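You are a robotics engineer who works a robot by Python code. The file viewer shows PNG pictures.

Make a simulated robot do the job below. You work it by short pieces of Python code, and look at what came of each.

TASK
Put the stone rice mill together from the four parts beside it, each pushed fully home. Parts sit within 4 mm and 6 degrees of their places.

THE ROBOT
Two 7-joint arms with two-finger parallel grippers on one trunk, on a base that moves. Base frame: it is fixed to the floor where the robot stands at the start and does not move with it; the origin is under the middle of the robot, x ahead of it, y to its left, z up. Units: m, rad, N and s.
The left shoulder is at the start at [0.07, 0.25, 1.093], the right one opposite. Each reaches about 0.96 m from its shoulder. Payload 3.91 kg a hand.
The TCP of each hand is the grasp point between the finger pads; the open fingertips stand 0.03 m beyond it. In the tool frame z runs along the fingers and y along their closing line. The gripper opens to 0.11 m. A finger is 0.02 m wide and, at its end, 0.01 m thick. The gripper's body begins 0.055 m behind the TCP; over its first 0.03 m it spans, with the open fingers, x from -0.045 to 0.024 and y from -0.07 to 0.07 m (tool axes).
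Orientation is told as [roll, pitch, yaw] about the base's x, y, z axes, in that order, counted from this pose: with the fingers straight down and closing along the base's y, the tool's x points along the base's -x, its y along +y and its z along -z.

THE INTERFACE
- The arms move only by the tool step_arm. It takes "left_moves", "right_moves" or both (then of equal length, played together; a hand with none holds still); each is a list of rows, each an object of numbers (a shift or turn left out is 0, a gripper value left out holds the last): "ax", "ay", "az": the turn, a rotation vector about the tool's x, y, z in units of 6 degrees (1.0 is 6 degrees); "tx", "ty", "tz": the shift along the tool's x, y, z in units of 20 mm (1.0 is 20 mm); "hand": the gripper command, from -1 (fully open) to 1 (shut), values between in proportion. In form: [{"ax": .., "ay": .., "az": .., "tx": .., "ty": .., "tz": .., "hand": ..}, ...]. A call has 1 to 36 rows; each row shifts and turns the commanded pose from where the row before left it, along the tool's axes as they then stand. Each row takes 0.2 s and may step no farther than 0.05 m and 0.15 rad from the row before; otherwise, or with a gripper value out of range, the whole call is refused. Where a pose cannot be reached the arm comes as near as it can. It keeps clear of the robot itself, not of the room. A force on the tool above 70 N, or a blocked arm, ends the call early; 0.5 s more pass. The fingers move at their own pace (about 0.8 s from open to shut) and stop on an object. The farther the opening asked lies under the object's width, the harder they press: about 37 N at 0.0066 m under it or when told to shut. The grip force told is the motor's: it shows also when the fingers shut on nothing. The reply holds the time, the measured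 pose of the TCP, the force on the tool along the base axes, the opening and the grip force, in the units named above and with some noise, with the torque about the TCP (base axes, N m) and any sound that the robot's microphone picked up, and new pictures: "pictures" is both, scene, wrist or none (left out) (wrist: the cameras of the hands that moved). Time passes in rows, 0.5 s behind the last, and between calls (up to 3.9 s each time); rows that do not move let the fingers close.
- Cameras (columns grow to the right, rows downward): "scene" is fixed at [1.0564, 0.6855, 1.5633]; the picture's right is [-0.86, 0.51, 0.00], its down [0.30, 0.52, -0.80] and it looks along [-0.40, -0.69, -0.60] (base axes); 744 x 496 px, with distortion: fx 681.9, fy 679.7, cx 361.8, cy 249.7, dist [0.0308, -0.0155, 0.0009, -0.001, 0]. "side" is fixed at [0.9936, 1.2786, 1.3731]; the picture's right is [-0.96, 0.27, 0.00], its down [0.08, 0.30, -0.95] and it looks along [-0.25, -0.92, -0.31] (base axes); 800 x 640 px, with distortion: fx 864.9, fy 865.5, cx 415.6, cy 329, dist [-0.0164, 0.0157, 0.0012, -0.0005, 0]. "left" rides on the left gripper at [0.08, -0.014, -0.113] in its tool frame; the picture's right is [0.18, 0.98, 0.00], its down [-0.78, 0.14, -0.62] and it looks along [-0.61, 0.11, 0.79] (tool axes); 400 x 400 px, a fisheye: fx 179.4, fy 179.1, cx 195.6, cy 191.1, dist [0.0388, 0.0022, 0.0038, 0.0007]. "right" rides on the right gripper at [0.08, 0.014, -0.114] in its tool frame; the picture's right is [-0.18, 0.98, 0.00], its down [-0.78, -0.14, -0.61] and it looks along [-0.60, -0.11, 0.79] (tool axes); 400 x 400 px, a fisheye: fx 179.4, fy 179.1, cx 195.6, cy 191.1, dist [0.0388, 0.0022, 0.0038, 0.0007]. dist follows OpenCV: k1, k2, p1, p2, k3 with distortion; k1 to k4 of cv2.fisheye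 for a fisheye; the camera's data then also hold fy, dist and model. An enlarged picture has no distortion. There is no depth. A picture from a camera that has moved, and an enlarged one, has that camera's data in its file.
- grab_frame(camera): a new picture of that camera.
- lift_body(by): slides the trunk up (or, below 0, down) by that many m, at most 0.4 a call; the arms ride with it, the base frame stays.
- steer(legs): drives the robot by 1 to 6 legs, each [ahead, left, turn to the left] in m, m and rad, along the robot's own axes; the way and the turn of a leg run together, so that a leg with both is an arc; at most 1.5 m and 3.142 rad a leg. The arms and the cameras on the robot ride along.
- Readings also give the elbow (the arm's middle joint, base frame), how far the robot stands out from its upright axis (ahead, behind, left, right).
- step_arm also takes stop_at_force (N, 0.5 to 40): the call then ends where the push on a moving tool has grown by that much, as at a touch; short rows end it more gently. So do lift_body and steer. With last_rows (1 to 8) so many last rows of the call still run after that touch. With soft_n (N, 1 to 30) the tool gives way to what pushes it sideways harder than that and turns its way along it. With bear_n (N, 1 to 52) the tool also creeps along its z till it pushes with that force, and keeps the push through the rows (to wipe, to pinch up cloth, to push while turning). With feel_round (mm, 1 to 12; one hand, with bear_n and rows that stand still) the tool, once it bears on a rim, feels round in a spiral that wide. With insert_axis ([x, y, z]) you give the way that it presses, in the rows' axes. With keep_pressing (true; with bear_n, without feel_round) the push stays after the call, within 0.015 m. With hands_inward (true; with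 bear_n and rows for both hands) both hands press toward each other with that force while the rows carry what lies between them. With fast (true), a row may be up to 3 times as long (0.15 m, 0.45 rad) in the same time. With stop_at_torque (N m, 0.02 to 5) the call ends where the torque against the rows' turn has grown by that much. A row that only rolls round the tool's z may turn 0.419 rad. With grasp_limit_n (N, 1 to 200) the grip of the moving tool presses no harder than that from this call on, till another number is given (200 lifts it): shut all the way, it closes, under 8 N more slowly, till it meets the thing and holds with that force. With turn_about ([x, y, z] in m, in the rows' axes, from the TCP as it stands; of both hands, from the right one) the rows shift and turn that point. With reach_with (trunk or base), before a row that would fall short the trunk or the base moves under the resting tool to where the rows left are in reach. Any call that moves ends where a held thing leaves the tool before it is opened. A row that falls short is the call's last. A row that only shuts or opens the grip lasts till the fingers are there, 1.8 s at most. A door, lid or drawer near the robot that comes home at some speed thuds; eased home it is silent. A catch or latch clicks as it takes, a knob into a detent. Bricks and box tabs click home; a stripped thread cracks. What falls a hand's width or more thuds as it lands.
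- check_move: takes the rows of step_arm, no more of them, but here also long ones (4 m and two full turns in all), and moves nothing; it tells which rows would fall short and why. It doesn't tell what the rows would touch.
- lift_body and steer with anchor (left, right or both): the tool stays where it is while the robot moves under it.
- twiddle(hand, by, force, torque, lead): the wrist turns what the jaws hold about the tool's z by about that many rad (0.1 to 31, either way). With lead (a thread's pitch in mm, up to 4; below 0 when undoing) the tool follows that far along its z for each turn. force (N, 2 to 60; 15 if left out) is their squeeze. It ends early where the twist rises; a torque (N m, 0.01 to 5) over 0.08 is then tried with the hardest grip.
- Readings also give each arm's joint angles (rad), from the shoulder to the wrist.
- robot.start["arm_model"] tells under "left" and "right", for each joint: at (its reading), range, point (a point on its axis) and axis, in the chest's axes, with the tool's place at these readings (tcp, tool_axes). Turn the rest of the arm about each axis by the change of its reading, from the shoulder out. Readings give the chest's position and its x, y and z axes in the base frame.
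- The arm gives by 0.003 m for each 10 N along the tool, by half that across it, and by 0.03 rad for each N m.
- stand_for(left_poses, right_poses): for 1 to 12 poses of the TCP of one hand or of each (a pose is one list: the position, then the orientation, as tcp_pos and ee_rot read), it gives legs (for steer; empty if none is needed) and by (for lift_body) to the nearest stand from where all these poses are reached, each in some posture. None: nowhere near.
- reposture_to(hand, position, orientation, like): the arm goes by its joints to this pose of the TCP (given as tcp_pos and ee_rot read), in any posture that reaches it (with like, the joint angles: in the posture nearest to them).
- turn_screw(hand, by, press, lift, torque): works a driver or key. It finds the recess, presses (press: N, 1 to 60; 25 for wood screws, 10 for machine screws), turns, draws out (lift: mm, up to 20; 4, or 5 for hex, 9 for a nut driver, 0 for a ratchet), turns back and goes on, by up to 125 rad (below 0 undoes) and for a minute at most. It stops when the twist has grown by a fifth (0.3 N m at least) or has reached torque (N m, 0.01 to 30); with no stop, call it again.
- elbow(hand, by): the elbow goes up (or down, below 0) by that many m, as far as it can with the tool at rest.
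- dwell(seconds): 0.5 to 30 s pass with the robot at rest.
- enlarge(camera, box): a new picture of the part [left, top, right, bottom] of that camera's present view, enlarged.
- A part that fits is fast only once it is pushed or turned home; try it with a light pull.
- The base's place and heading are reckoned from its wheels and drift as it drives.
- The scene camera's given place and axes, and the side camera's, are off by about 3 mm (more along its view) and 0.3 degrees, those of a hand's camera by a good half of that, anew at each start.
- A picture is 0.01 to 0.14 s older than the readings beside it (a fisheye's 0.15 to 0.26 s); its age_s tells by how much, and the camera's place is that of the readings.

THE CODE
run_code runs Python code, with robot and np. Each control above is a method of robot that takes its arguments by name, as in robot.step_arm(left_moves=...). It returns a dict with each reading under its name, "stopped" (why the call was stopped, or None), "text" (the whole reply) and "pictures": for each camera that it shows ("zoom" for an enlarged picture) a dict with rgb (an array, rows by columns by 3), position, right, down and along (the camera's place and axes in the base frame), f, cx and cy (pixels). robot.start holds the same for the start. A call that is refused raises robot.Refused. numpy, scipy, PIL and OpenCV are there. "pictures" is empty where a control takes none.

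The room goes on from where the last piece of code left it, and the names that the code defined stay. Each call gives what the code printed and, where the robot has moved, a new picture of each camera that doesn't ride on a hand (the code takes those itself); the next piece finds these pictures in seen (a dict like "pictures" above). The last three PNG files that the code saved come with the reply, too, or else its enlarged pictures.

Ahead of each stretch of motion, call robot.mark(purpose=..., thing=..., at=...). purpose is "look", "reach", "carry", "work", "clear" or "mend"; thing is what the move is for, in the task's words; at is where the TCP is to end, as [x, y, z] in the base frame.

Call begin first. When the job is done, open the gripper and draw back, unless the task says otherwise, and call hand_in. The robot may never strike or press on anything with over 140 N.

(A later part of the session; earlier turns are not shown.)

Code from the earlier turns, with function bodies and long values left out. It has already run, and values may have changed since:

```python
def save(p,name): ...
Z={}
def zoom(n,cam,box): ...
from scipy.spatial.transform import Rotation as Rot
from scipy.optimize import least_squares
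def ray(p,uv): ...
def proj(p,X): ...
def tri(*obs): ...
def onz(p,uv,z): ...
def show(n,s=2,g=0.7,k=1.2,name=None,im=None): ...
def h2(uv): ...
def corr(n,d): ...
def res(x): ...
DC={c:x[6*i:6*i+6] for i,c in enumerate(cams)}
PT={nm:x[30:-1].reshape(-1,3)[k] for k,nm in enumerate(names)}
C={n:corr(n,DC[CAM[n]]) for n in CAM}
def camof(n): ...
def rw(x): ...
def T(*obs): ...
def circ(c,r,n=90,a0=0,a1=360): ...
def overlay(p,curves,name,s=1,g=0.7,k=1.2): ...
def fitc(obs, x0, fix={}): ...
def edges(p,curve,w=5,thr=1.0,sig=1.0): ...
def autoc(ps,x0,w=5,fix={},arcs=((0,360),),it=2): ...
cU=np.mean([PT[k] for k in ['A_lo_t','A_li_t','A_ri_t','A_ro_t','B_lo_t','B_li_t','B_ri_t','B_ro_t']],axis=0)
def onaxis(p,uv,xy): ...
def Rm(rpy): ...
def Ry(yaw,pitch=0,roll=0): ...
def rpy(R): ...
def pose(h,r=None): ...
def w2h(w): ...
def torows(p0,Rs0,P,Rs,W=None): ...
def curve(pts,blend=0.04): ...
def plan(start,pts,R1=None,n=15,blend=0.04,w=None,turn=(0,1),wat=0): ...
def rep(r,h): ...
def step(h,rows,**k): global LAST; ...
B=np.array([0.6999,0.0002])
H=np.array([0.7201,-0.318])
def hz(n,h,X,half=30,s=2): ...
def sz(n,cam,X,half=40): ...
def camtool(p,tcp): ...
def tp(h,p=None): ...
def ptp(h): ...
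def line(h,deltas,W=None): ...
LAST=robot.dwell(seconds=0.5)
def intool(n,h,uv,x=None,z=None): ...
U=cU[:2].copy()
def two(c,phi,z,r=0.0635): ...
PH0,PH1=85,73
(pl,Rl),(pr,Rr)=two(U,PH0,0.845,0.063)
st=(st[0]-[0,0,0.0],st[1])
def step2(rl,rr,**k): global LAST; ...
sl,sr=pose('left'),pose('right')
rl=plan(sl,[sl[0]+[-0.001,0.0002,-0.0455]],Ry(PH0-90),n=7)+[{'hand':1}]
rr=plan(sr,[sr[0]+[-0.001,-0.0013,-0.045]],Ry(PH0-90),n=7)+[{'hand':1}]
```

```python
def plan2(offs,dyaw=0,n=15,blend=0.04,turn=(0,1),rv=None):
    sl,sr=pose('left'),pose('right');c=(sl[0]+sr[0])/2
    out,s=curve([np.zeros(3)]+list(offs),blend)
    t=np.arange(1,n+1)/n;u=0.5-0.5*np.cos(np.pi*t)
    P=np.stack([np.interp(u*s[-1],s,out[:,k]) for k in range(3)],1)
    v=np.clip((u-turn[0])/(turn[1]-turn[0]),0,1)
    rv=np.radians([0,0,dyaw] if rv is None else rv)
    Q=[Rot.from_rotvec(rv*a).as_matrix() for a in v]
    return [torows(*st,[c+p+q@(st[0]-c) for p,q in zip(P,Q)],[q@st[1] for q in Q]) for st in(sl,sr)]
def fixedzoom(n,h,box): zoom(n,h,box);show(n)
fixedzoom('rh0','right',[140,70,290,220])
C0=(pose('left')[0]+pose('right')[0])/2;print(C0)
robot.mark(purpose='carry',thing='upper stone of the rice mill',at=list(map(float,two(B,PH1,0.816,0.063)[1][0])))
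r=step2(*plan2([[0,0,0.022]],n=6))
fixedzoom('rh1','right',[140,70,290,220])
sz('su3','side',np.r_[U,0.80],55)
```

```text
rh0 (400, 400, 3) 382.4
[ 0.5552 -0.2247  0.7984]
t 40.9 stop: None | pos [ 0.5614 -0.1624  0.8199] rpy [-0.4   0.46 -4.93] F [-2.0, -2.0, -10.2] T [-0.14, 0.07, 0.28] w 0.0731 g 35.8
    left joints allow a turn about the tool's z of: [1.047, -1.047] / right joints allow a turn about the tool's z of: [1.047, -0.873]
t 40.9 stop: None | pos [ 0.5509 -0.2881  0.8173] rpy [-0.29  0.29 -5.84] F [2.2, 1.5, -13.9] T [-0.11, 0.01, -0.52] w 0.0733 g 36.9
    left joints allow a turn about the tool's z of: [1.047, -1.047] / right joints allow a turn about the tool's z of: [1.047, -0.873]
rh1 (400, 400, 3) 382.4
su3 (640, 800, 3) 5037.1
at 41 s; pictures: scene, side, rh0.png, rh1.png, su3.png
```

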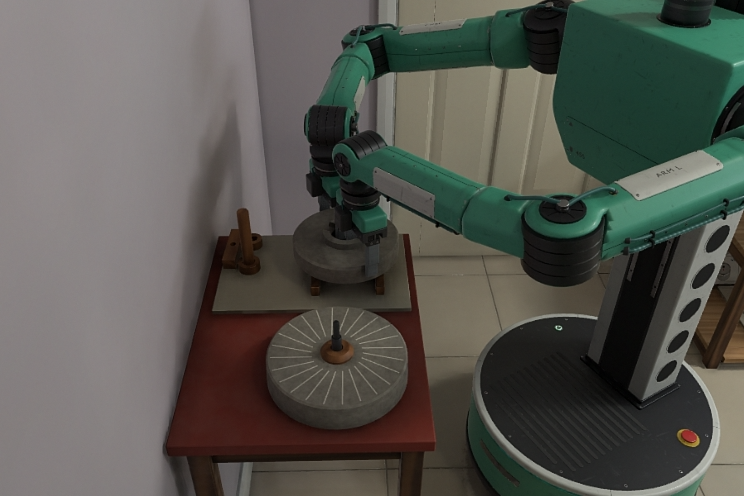

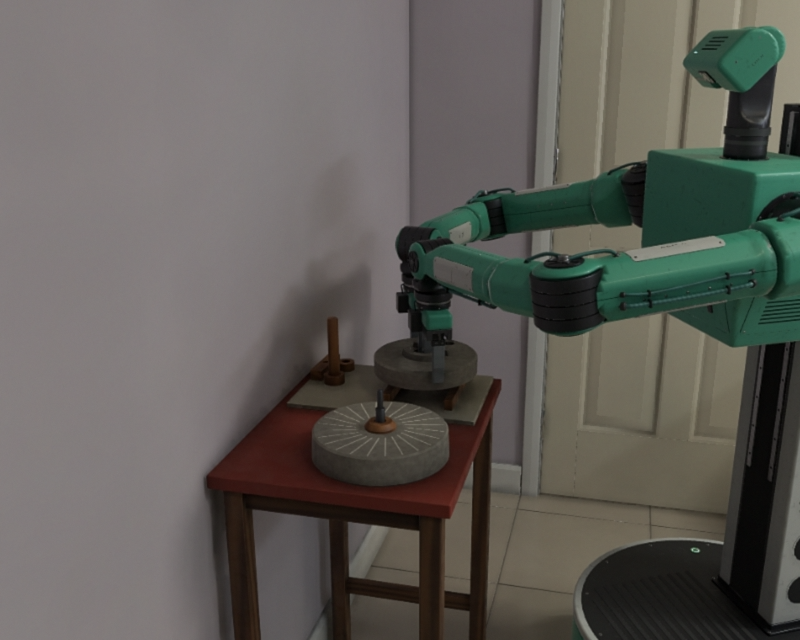

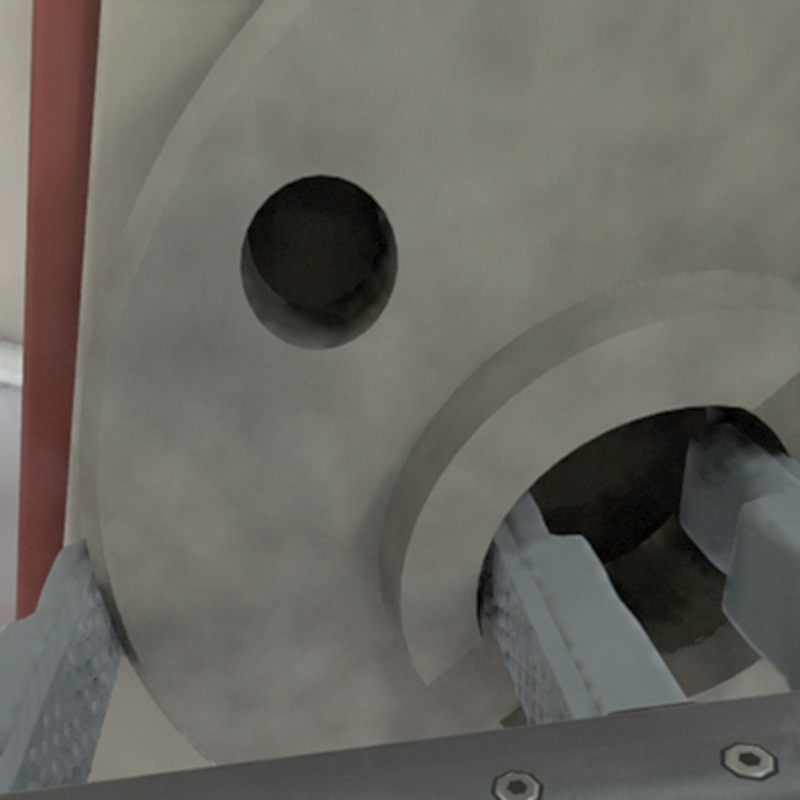

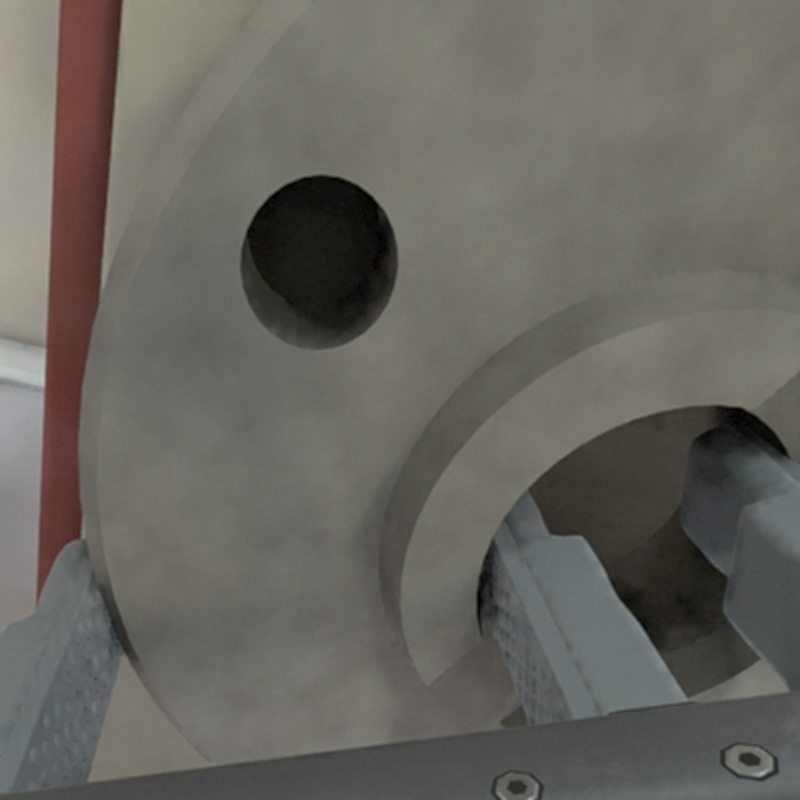

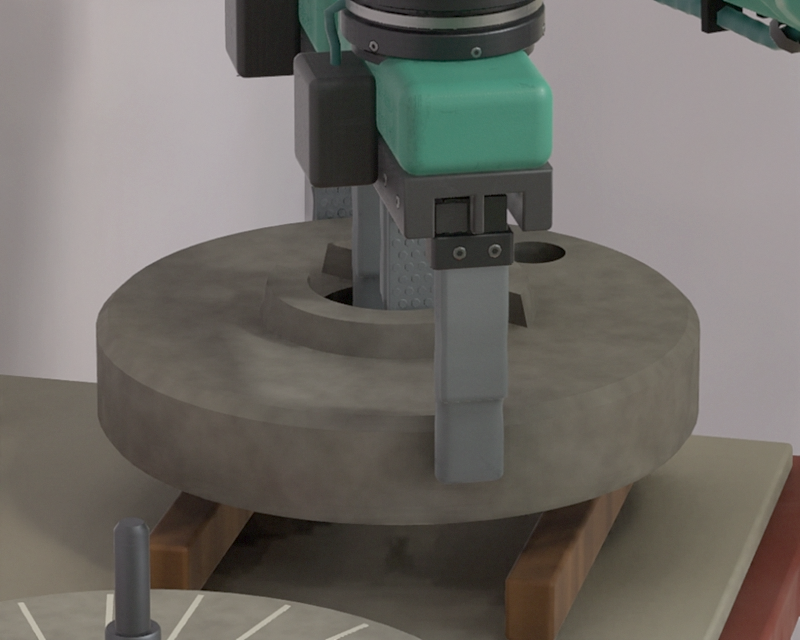

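```python
c=(pose('left')[0]+pose('right')[0])/2
d=(B-U)-(c-C0)[:2]
rl,rr=plan2([[0,0,0.095],[*d,0.095],[*d,0.077]],dyaw=PH1-PH0,n=24,blend=[0.08,0.018],turn=(0.1,0.95))
ck=robot.check_move(left_moves=rl,right_moves=rr)['text'];print(ck)
if ck.startswith('every'):
    r=step2(rl,rr);ptp('left');ptp('right')
    fixedzoom('rh2','right',[140,70,290,220])
    sz('su4','side',np.r_[B,0.82],80)
    sz('cu4','scene',np.r_[B,0.82],90)
```

```text
every row is in reach
t 46.1 stop: None | pos [0.7164 0.0631 0.8988] rpy [ -0.23   0.52 -17.25] F [-7.1, 2.7, -11.5] T [-0.05, -0.07, 0.02] w 0.0727 g 35.0
    left joints allow a turn about the tool's z of: [0.349, -0.873] / right joints allow a turn about the tool's z of: [1.047, -1.047]
t 46.1 stop: None | pos [ 0.6801 -0.0581  0.8967] rpy [ -0.29   0.23 -18.68] F [6.6, -1.6, -12.4] T [-0.05, 0.14, -0.9] w 0.0733 g 36.4
    left joints allow a turn about the tool's z of: [0.349, -0.873] / right joints allow a turn about the tool's z of: [1.047, -1.047]
left by camera [0.7179 0.062  0.8992] [ -0.26   0.55 -17.47]
right by camera [ 0.6813 -0.057   0.8973] [ -0.32   0.16 -18.53]
rh2 (400, 400, 3) 382.4
su4 (640, 800, 3) 3461.5
cu4 (500, 744, 3) 1893.3
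at 46 s; pictures: scene, side, rh2.png, su4.png, cu4.png
```

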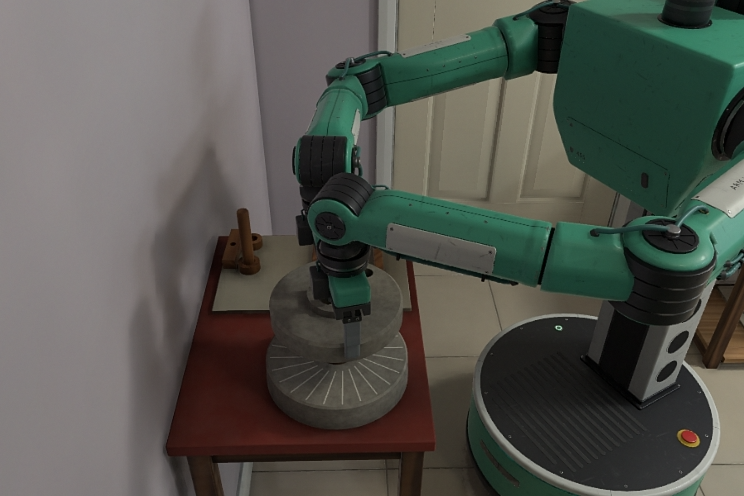

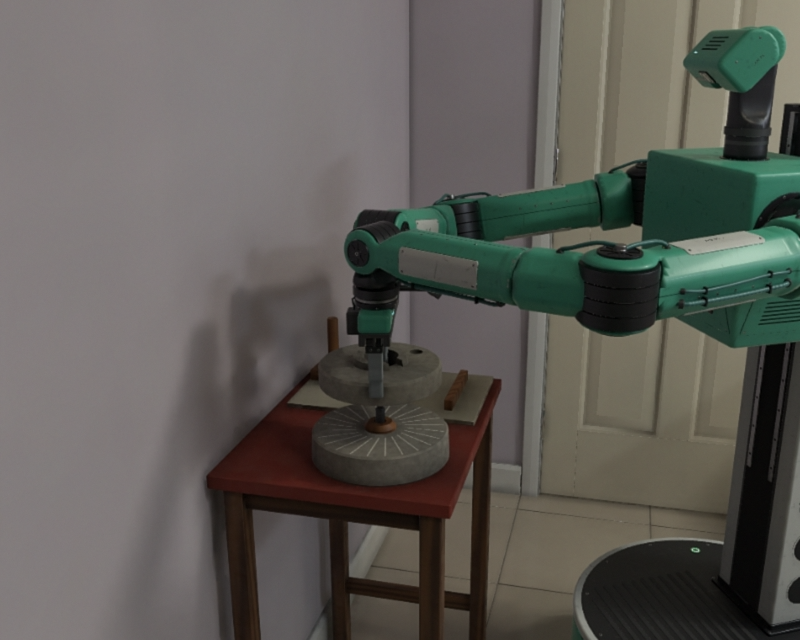

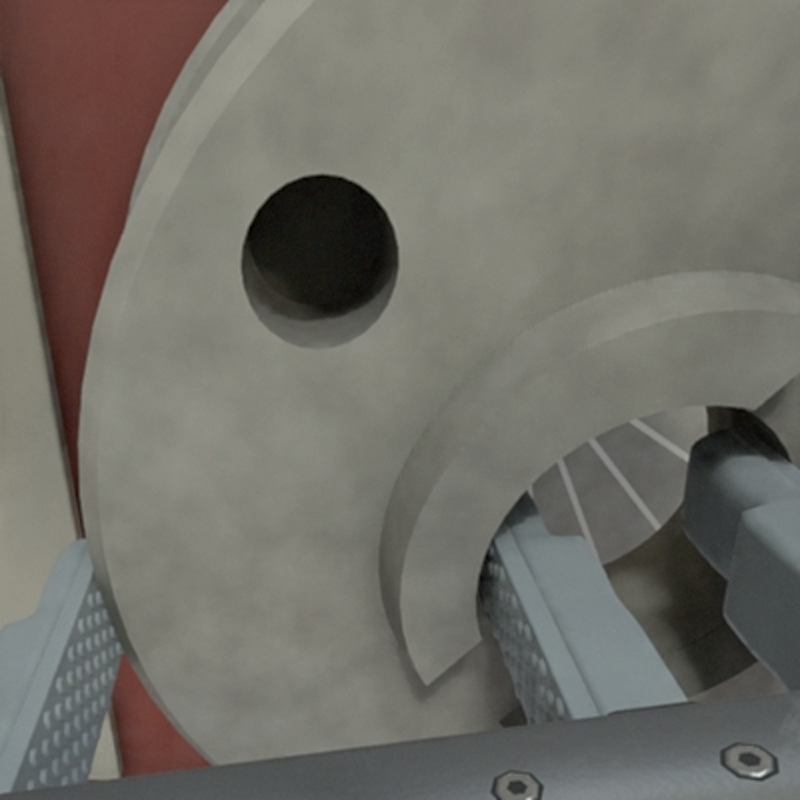

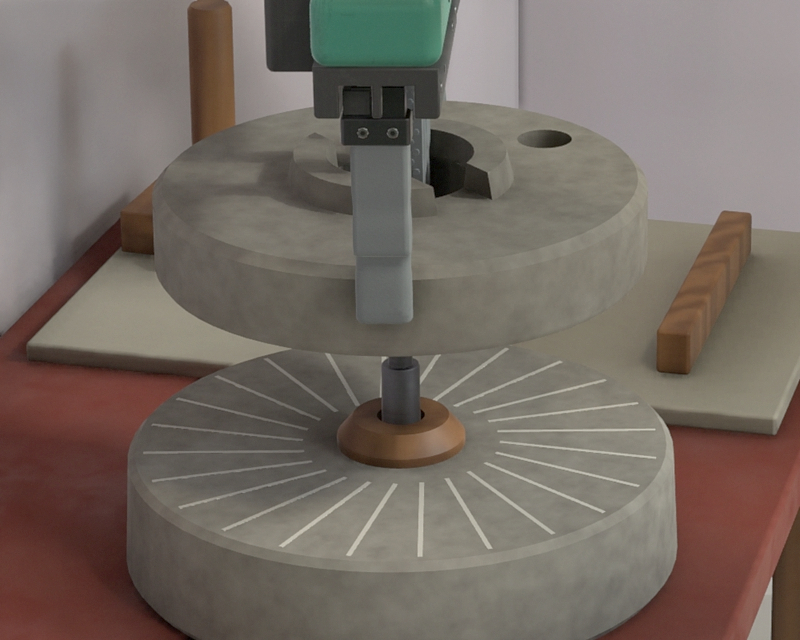

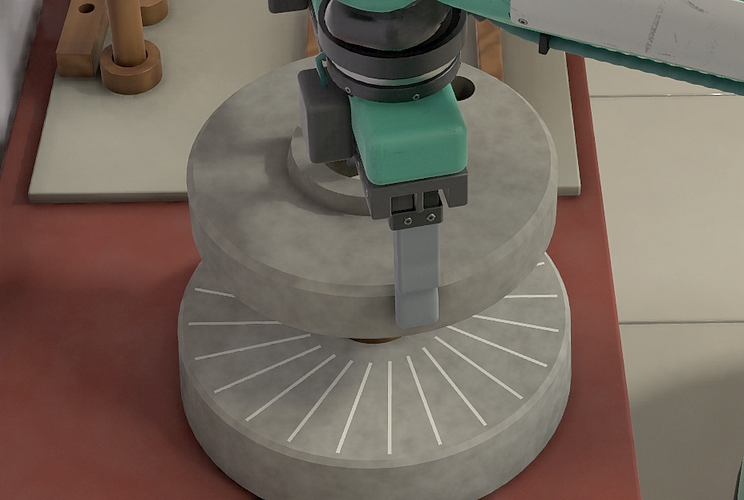

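```python
def fitstone(ps,c0,w=5):
    c=np.array(c0,float)   # c[2] = height of the stone's top face
    for it in range(3):
        obs=[]
        for p in ps:
            az=np.degrees(np.arctan2(*(p['position']-c)[1::-1]))
            for dz,r,arcs in[(-0.0035,0.1,[(az+85,az+115),(az-115,az-85)]),(-0.0348,0.1,[(az-80,az-25),(az+25,az+80)]),(0,0.0965,[(az+130,az+160),(az-160,az-130)] if p['position'][2]<1.4 else []),(-0.0035,0.1,[(az+120,az+160),(az-160,az-120)] if p['position'][2]>1.4 else [])]:
                for a in arcs: obs+=[(q,uv,dz,r) for q,uv in edges(p,circ(c+[0,0,dz],r,25,*a),w if it==0 else 3)]
        def rs(y):
            out=[]
            for p,uv,dz,r in obs:
                f=lambda uv:np.hypot(*(onz(p,uv,y[2]+dz)[:2]-y[:2]))-r
                e=f(uv);out.append(e/(10*np.hypot(f(uv+[.1,0])-e,f(uv+[0,.1])-e)))
            return out
        s=least_squares(rs,c,x_scale=1e-3,loss='soft_l1',f_scale=0.3);c=s.x
    return c,np.median(np.abs(s.fun)),len(obs)
print(fitstone([C['b'],C['d']],[*U,0.7893]),U)
f=fitstone([C['su4'],C['cu4']],[0.6996,0.002,0.8885]);print(f)
print(autoc([C['su4']],[*onz(C['su4'],(544,138),f[0][2]),0.0112],w=3,fix={2:f[0][2]+0.0003}))
print(LAST['left_joint angles'],LAST['right_joint angles'])
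```

```text
(array([ 0.556 , -0.2278,  0.7883]), np.float64(0.4917223871301301), 293) [ 0.5565 -0.2254]
(array([0.699 , 0.0004, 0.8875]), np.float64(0.5050432720247718), 282)
(array([ 0.6308, -0.0284,  0.8878,  0.0112]), np.float64(0.09857929223643491), 60)
[1.546, 0.267, -1.518, 1.154, -1.609, 1.602, -2.557] [1.403, 0.302, -1.302, 1.323, -1.785, 1.742, -1.836]
at 46 s; pictures: none, as the robot has not moved
```

```python
r=step2(*plan2([[0.0002,-0.0018,-0.02],[0.0002,-0.0018,-0.064]],n=10,blend=0.01,rv=[0,-0.25,0]));ptp('left');ptp('right')
hz('ru5','right',np.r_[B,0.83],45)
sz('su5','side',np.r_[B,0.80],80)
sz('cu5','scene',np.r_[B,0.80],80)
print(fitstone([C['su5'],C['cu5']],[0.6996,0.0,0.8245]))
```

```text
t 48.5 stop: None | pos [0.7168 0.0604 0.8358] rpy [ -0.34   0.4  -17.3 ] F [-8.1, 0.5, -10.1] T [-0.08, -0.01, -0.04] w 0.0727 g 35.2
    left joints allow a turn about the tool's z of: [0.349, -0.873] / right joints allow a turn about the tool's z of: [1.047, -1.047]
t 48.5 stop: None | pos [ 0.6798 -0.06    0.833 ] rpy [ -0.4    0.   -18.68] F [7.4, -0.7, -13.4] T [-0.16, 0.1, -0.98] w 0.0733 g 36.3
    left joints allow a turn about the tool's z of: [0.349, -0.873] / right joints allow a turn about the tool's z of: [1.047, -1.047]
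left by camera [0.7166 0.0599 0.8362] [ -0.34   0.57 -17.46]
right by camera [ 0.68   -0.0593  0.834 ] [ -0.32   0.05 -18.58]
ru5 (400, 400, 3) 615.3
su5 (640, 800, 3) 3461.5
cu5 (500, 744, 3) 2131.0
(array([ 0.6984, -0.0015,  0.8244]), np.float64(0.47648335308407663), 294)
at 48 s; pictures: scene, side, ru5.png, su5.png, cu5.png
```

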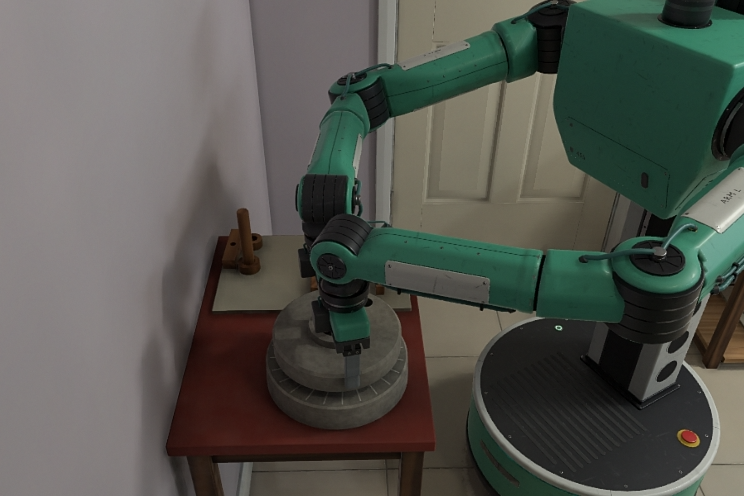

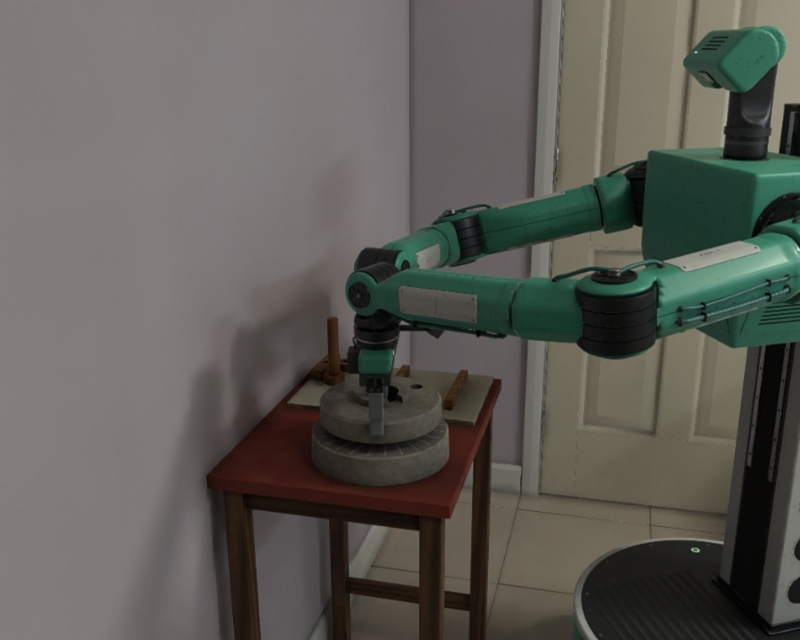

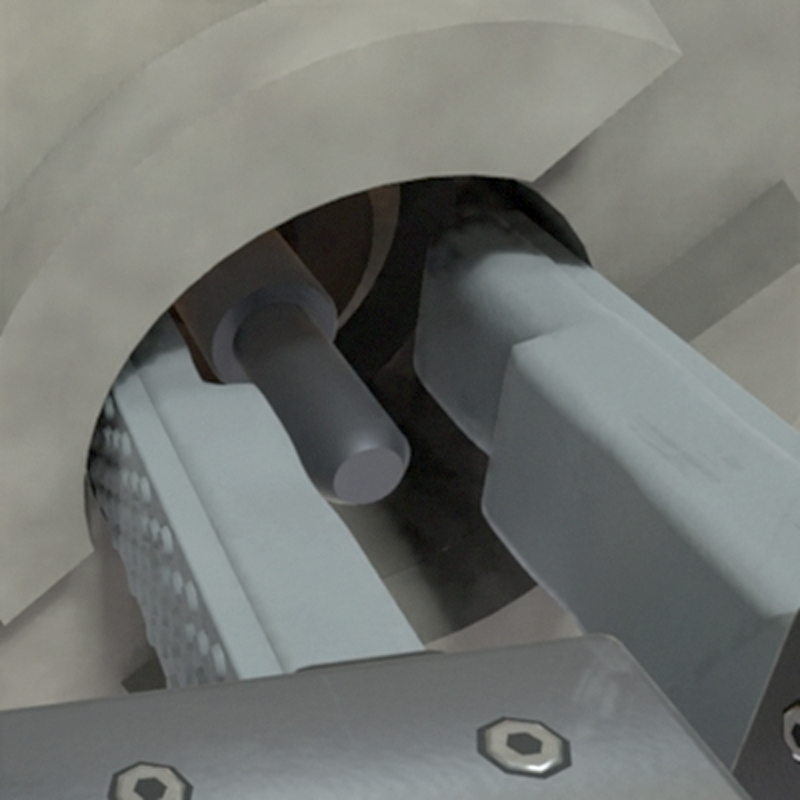

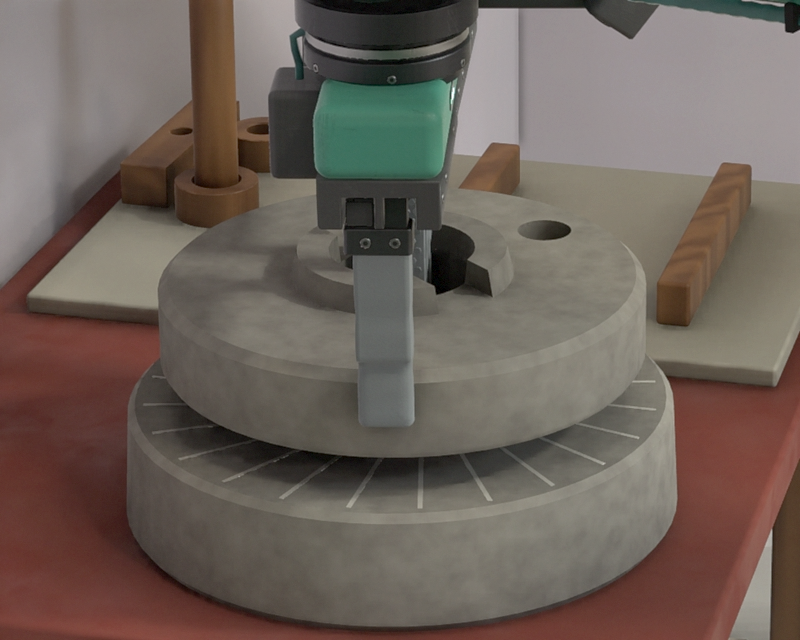

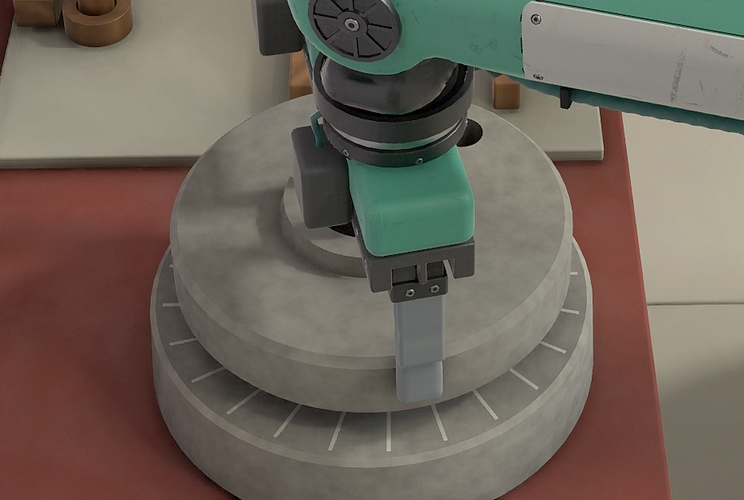

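```python
sp=onz('ru5',h2((368,475)),0.8387);sh=onz('ru5',h2((274,337)),0.8061)
col=fitc([(Z['ru5'],h2(uv)) for uv in [(532,181),(470,176),(400,184),(320,207),(240,250),(175,306),(130,355),(100,415),(85,490),(92,549)]],[0.7,0,0.8363,0.03],{2:0.8363,3:0.03})
print(sp,sh,col)
if np.linalg.norm((sp-col[0][:3])[:2]-[0.001,-0.0005])<0.002:
    d=[[0.0005,-0.0002,-0.003],[0.0005,-0.0002,-0.004],[0,0,-0.004],[0,0,-0.003]]+[[0,0,-0.002]]*5
    r=step2(line('left',d)+[{},{}],line('right',d)+[{},{}],stop_at_force=20)
    sz('su6','side',np.r_[B,0.80],80)
    sz('cu6','scene',np.r_[B,0.80],80)
    hz('ru6','right',np.r_[B,0.82],45)
    print(fitstone([C['su6'],C['cu6']],[0.6996,0.0,0.807]))
```

```text
[0.7    0.0001 0.8387] [0.7006 0.0003 0.8061] (array([0.6999, 0.0013, 0.8363, 0.03  ]), np.float64(0.5957537946573671))
t 50.8 stop: None | pos [0.7172 0.0609 0.8183] rpy [ -0.29   0.34 -17.25] F [-10.0, 4.0, 0.6] T [-0.05, 0.03, 0.01] w 0.0727 g 35.6
    left_mean force: [-8.05, 3.72, 0.35] / right_mean force: [5.95, -3.79, -2.45] / left joints allow a turn about the tool's z of: [0.349, -0.873] / right joints allow a turn about the tool's z of: [1.047, -1.047]
t 50.8 stop: None | pos [ 0.6807 -0.0591  0.8155] rpy [ -0.23  -0.06 -18.62] F [6.1, -4.3, -1.5] T [-0.14, 0.06, -0.86] w 0.0733 g 36.9
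    left_mean force: [-8.05, 3.72, 0.35] / right_mean force: [5.95, -3.79, -2.45] / left joints allow a turn about the tool's z of: [0.349, -0.873] / right joints allow a turn about the tool's z of: [1.047, -1.047]
su6 (640, 800, 3) 3461.5
cu6 (500, 744, 3) 2131.0
ru6 (400, 400, 3) 609.1
(array([ 0.6999, -0.0005,  0.8066]), np.float64(0.4236774355527715), 284)
at 51 s; pictures: scene, side, su6.png, cu6.png, ru6.png
```

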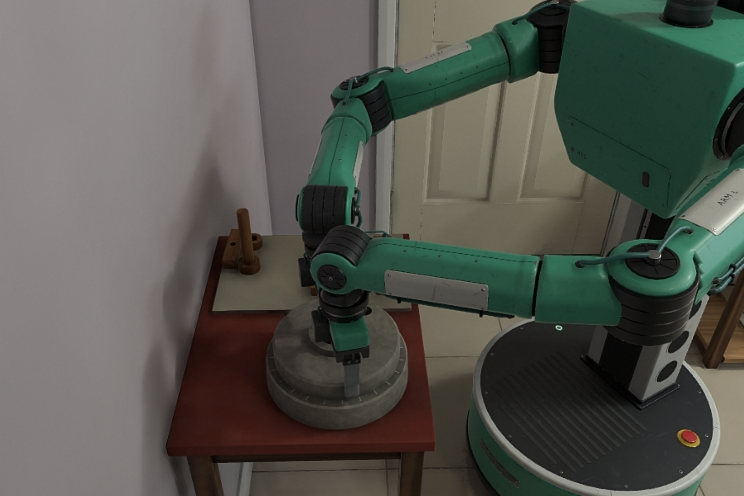

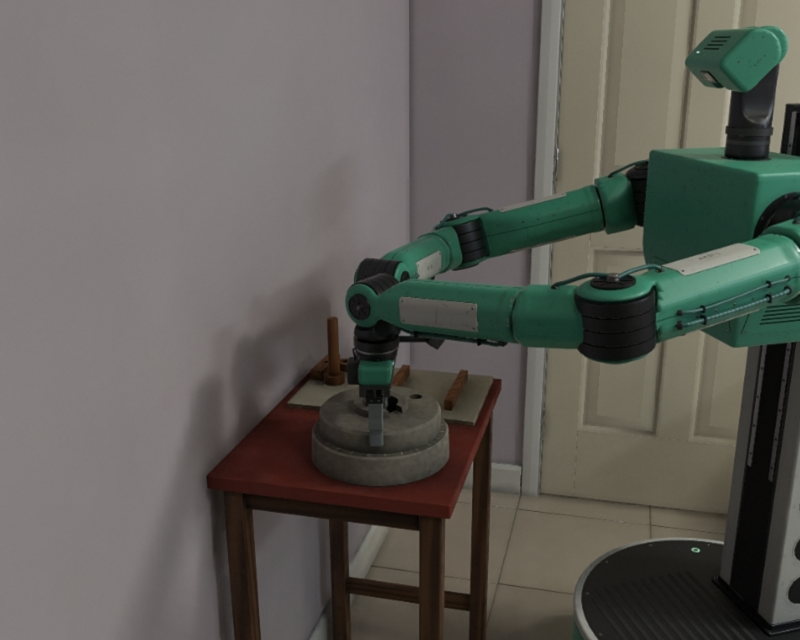

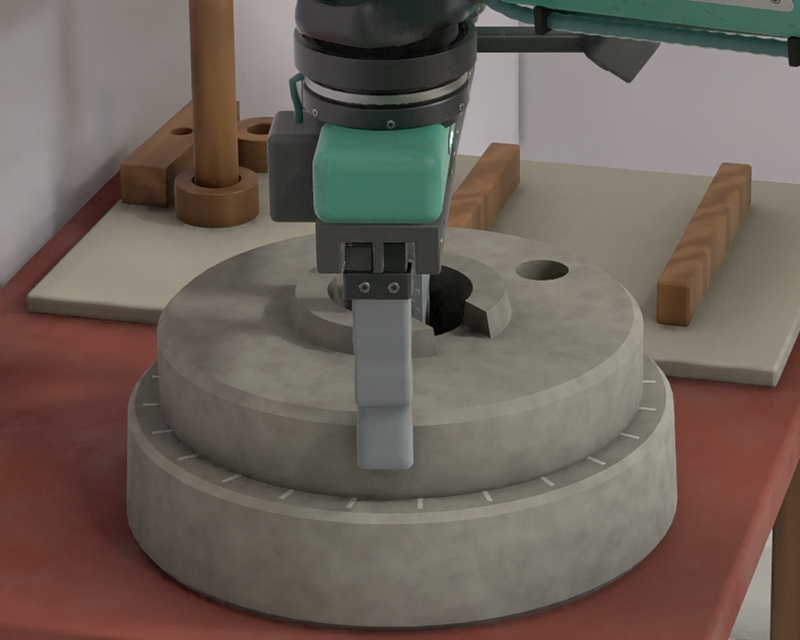

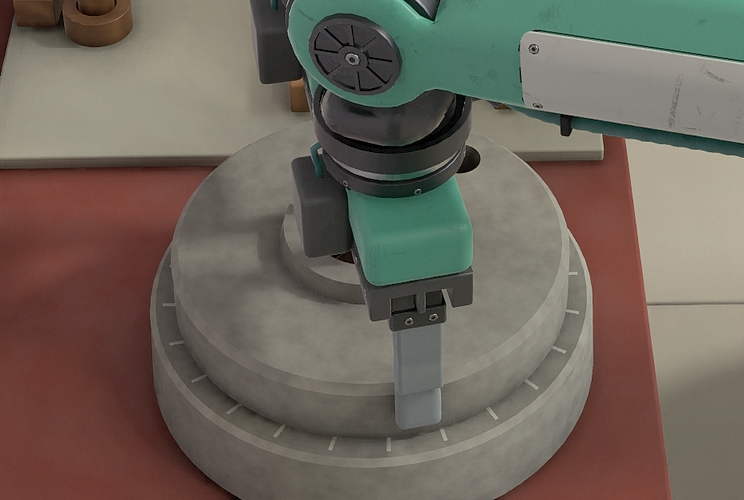

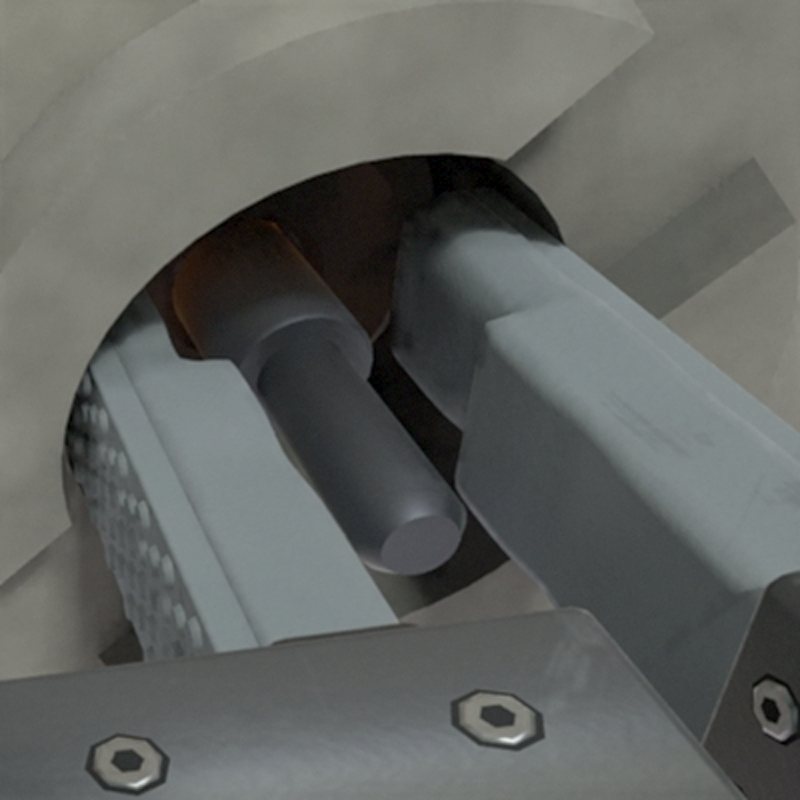

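```python
hz('lu7','left',np.r_[B+[-0.06,0.03],0.807],100);hz('ru7','right',np.r_[B+[-0.05,-0.04],0.807],100)
hz('lu6','left',np.r_[B,0.82],45)
hh=autoc([C['su6']],[*onz(C['su6'],(541,270),0.8075),0.0112],w=3,fix={2:0.8073});print(hh)
for n in['lu7','ru7']: print(n,autoc([Z[n]],[*hh[0][:3],0.0112],w=6,fix={2:0.8073}))
sp=onz('ru6',h2((419,543)),0.8387);sh=onz('ru6',h2((309,365)),0.8061)
col=fitc([(Z['ru6'],h2(uv)) for uv in [(507,160),(445,153),(380,160),(300,183),(220,225),(150,284),(105,337),(75,395),(62,470),(70,526)]],[0.7,0,0.8183,0.03],{2:0.8183,3:0.03})
print(sp,sh,col)
```

```text
Traceback (most recent call last):
  File "code40", line 1, in <module>
    hz('lu7','left',np.r_[B+[-0.06,0.03],0.807],100);hz('ru7','right',np.r_[B+[-0.05,-0.04],0.807],100)
    ~~^^^^^^^^^^^^^^^^^^^^^^^^^^^^^^^^^^^^^^^^^^^^^^
  File "code18", line 6, in hz
    zoom(n,h,[int(u-half),int(v-half),int(u+half),int(v+half)]);Z[n]['tcp']=pose(h);show(n,s);return p
    ~~~~^^^^^^^^^^^^^^^^^^^^^^^^^^^^^^^^^^^^^^^^^^^^^^^^^^^^^^^
  File "code2", line 4, in zoom
    r=robot.enlarge(camera=cam,box=box); Z[n]=r['pictures']['zoom']; save(Z[n],n+'.png'); print(n,Z[n]['rgb'].shape,Z[n]['f'])
Refused: -17 is not a number from 0 to 400
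at 51 s; pictures: none, as the robot has not moved
```

```python
def hz(n,h,X,half=30,s=2):
    p=robot.grab_frame(camera=h)['pictures'][h];u,v=np.clip(proj(p,X)[0],half,400-half)
    zoom(n,h,[int(u-half),int(v-half),int(u+half),int(v+half)]);Z[n]['tcp']=pose(h);show(n,s);return p
hz('lu7','left',np.r_[B+[-0.03,0.07],0.79],60);hz('ru7','right',np.r_[B+[-0.06,-0.05],0.80],60)
hz('lu6','left',np.r_[B,0.82],45)
hh=autoc([C['su6']],[*onz(C['su6'],(541,270),0.8075),0.0112],w=3,fix={2:0.8073});print(hh)
for n in['ru7']: print(n,autoc([Z[n]],[*hh[0][:3],0.0112],w=8,fix={2:0.8073}))
sp=onz('ru6',h2((419,543)),0.8387);sh=onz('ru6',h2((309,365)),0.8061)
col=fitc([(Z['ru6'],h2(uv)) for uv in [(507,160),(445,153),(380,160),(300,183),(220,225),(150,284),(105,337),(75,395),(62,470),(70,526)]],[0.7,0,0.8183,0.03],{2:0.8183,3:0.03})
print(sp,sh,col)
```

```text
lu7 (400, 400, 3) 446.4
ru7 (400, 400, 3) 470.4
lu6 (400, 400, 3) 605.9
(array([ 0.6319, -0.0282,  0.8073,  0.0112]), np.float64(0.09132287773964992), 60)
ru7 (array([ 0.6332, -0.0283,  0.8073,  0.0114]), np.float64(0.09403174666485575), 60)
[ 0.7014 -0.0002  0.8387] [0.701  0.0011 0.8061] (array([0.7021, 0.0003, 0.8183, 0.03  ]), np.float64(0.7492410373253592))
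at 51 s; pictures: lu7.png, ru7.png, lu6.png
```

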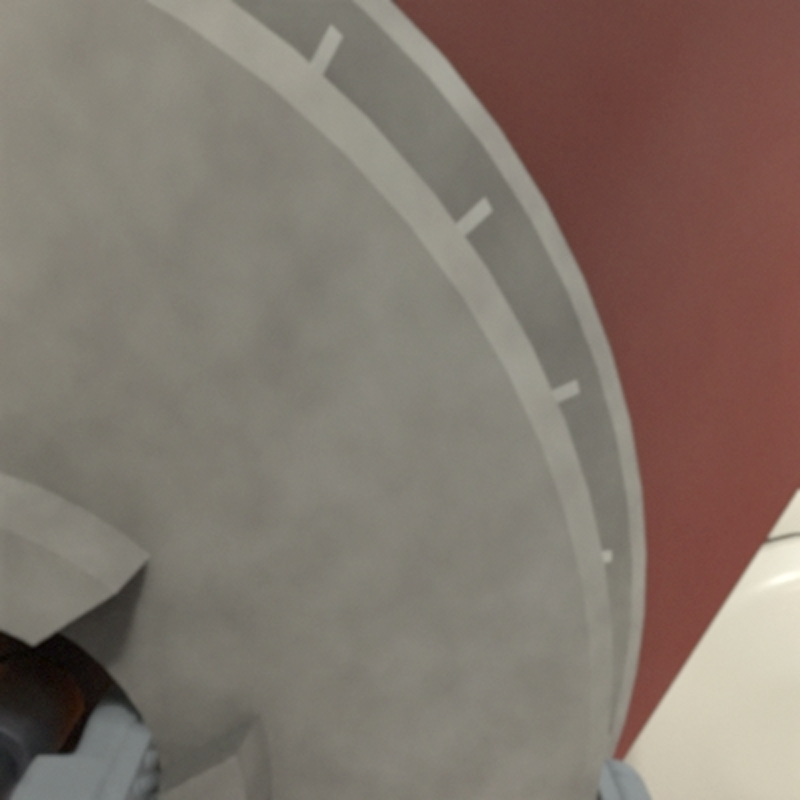

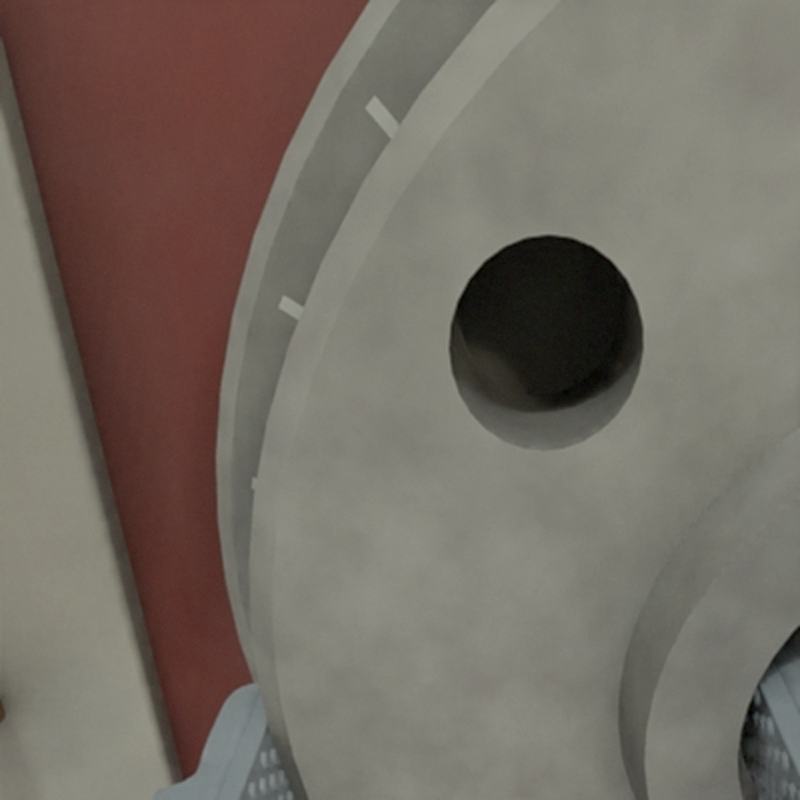

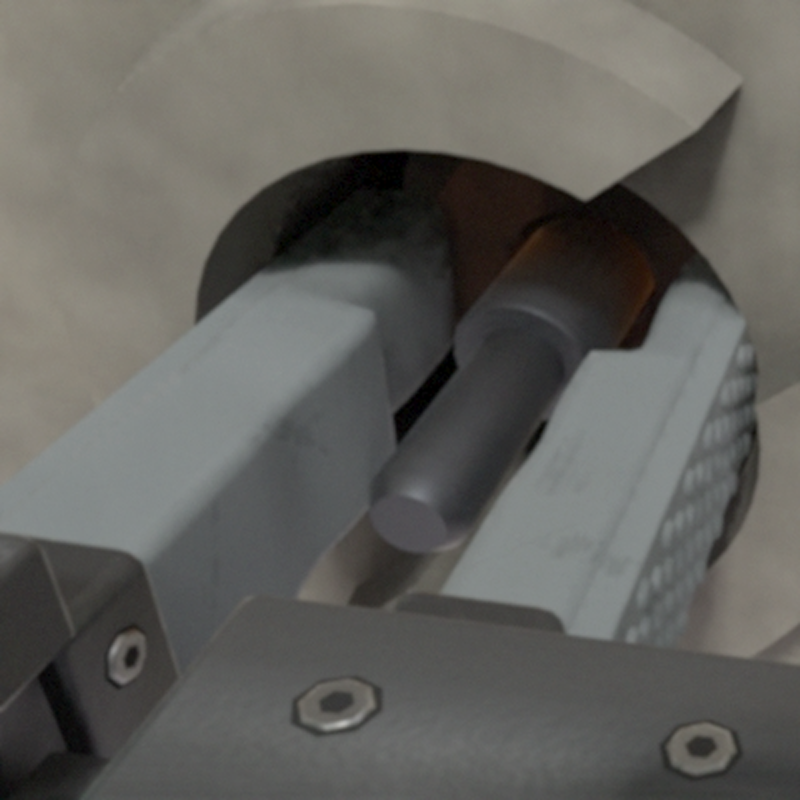

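```python
PARK=np.array([0.56,0.26,0.96])
robot.mark(purpose='clear',thing='upper stone of the rice mill',at=[0.68,-0.06,0.89])
r=step2([{'hand':w2h(0.0795)}],[{'hand':w2h(0.0795)}])
hz('ru8','right',np.r_[B,0.82],45)
sl,sr=pose('left'),pose('right')
HG=np.r_[H+[0.0007,0.0005],0.842]
rl=plan(sl,[sl[0]+[0,0,0.125],PARK],Ry(-10),n=18,blend=0.055,turn=(0.35,1))+[{}]*6
rr=plan(sr,[sr[0]+[0,0,0.125],np.r_[HG[:2],0.95],HG],Ry(-30),n=24,blend=[0.055,0.045],w=0.05,turn=(0.22,0.75),wat=0.22)
print(robot.check_move(left_moves=rl,right_moves=rr)['text'])
```

```text
t 53.6 stop: None | pos [0.7171 0.0616 0.819 ] rpy [  0.11  -0.06 -17.3 ] F [0.4, 0.1, 0.4] T [-0.01, 0.01, 0.02] w 0.0801 g 0.0
    left_mean force: [-0.03, -0.24, -1.86] / right_mean force: [-0.08, 0.02, -1.73] / left joints allow a turn about the tool's z of: [0.349, -1.047] / right joints allow a turn about the tool's z of: [1.047, -1.047]
t 53.6 stop: None | pos [ 0.6795 -0.0595  0.8145] rpy [ -0.17   0.   -17.02] F [0.3, 0.0, 0.1] T [0.0, 0.03, 0.0] w 0.0791 g 0.0
    left_mean force: [-0.03, -0.24, -1.86] / right_mean force: [-0.08, 0.02, -1.73] / left joints allow a turn about the tool's z of: [0.349, -1.047] / right joints allow a turn about the tool's z of: [1.047, -1.047]
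ru8 (400, 400, 3) 619.8
every row is in reach
at 54 s; pictures: scene, side, ru8.png
```

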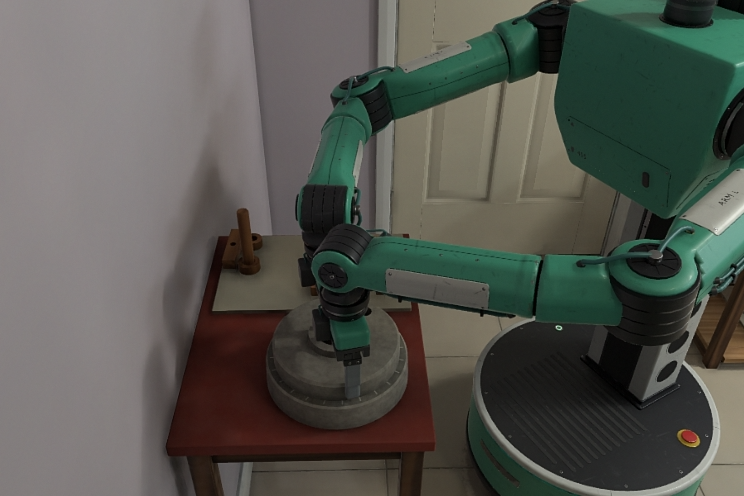

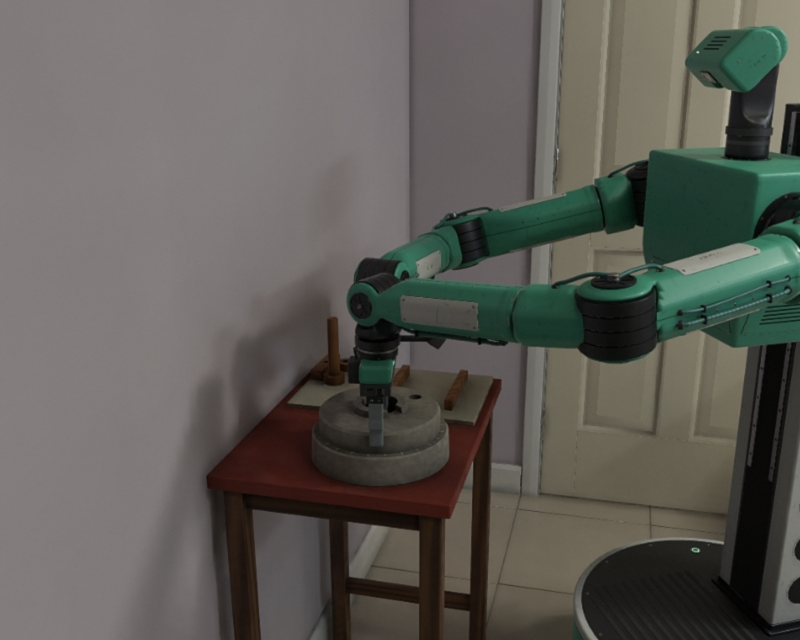

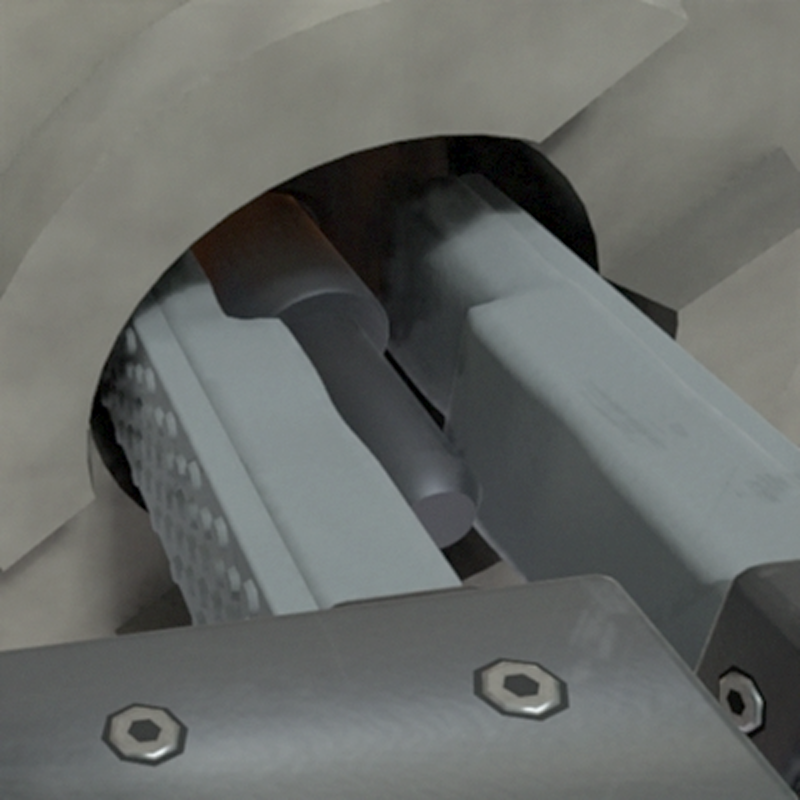

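```python
robot.mark(purpose='reach',thing='handle of the rice mill',at=list(map(float,HG)))
r=step2(rl,rr);ptp('right')
hz('rh3','right',np.r_[H,0.80],50)
sz('sh3','side',np.r_[H,0.82],50)
sz('cu9','scene',np.r_[B,0.80],55)
zoom('su9','side',[315,370,450,470]);C['su9']=corr('su9',DC['side']);show('rh3');show('sh3',1);show('cu9',1)
```

```text
t 58.6 stop: None | pos [0.5605 0.2579 0.9544] rpy [  0.     0.17 -10.14] F [0.3, -0.1, -0.5] T [-0.02, -0.04, 0.01] w 0.0801 g 0.0
    left joints allow a turn about the tool's z of: [0.524, -5.236] / right joints allow a turn about the tool's z of: [5.236, -0.873]
t 58.6 stop: None | pos [ 0.7189 -0.3155  0.8367] rpy [  0.4   -0.06 -29.56] F [0.9, 0.7, -1.0] T [-0.01, -0.03, 0.03] w 0.0502 g 0.1
    left joints allow a turn about the tool's z of: [0.524, -5.236] / right joints allow a turn about the tool's z of: [5.236, -0.873]
right by camera [ 0.7202 -0.315   0.8374] [  0.47  -0.   -29.53]
rh3 (400, 400, 3) 659.5
sh3 (640, 800, 3) 5537.8
cu9 (500, 744, 3) 3098.0
su9 (640, 800, 3) 5122.6
at 59 s; pictures: scene, side, rh3.png, sh3.png, cu9.png
```

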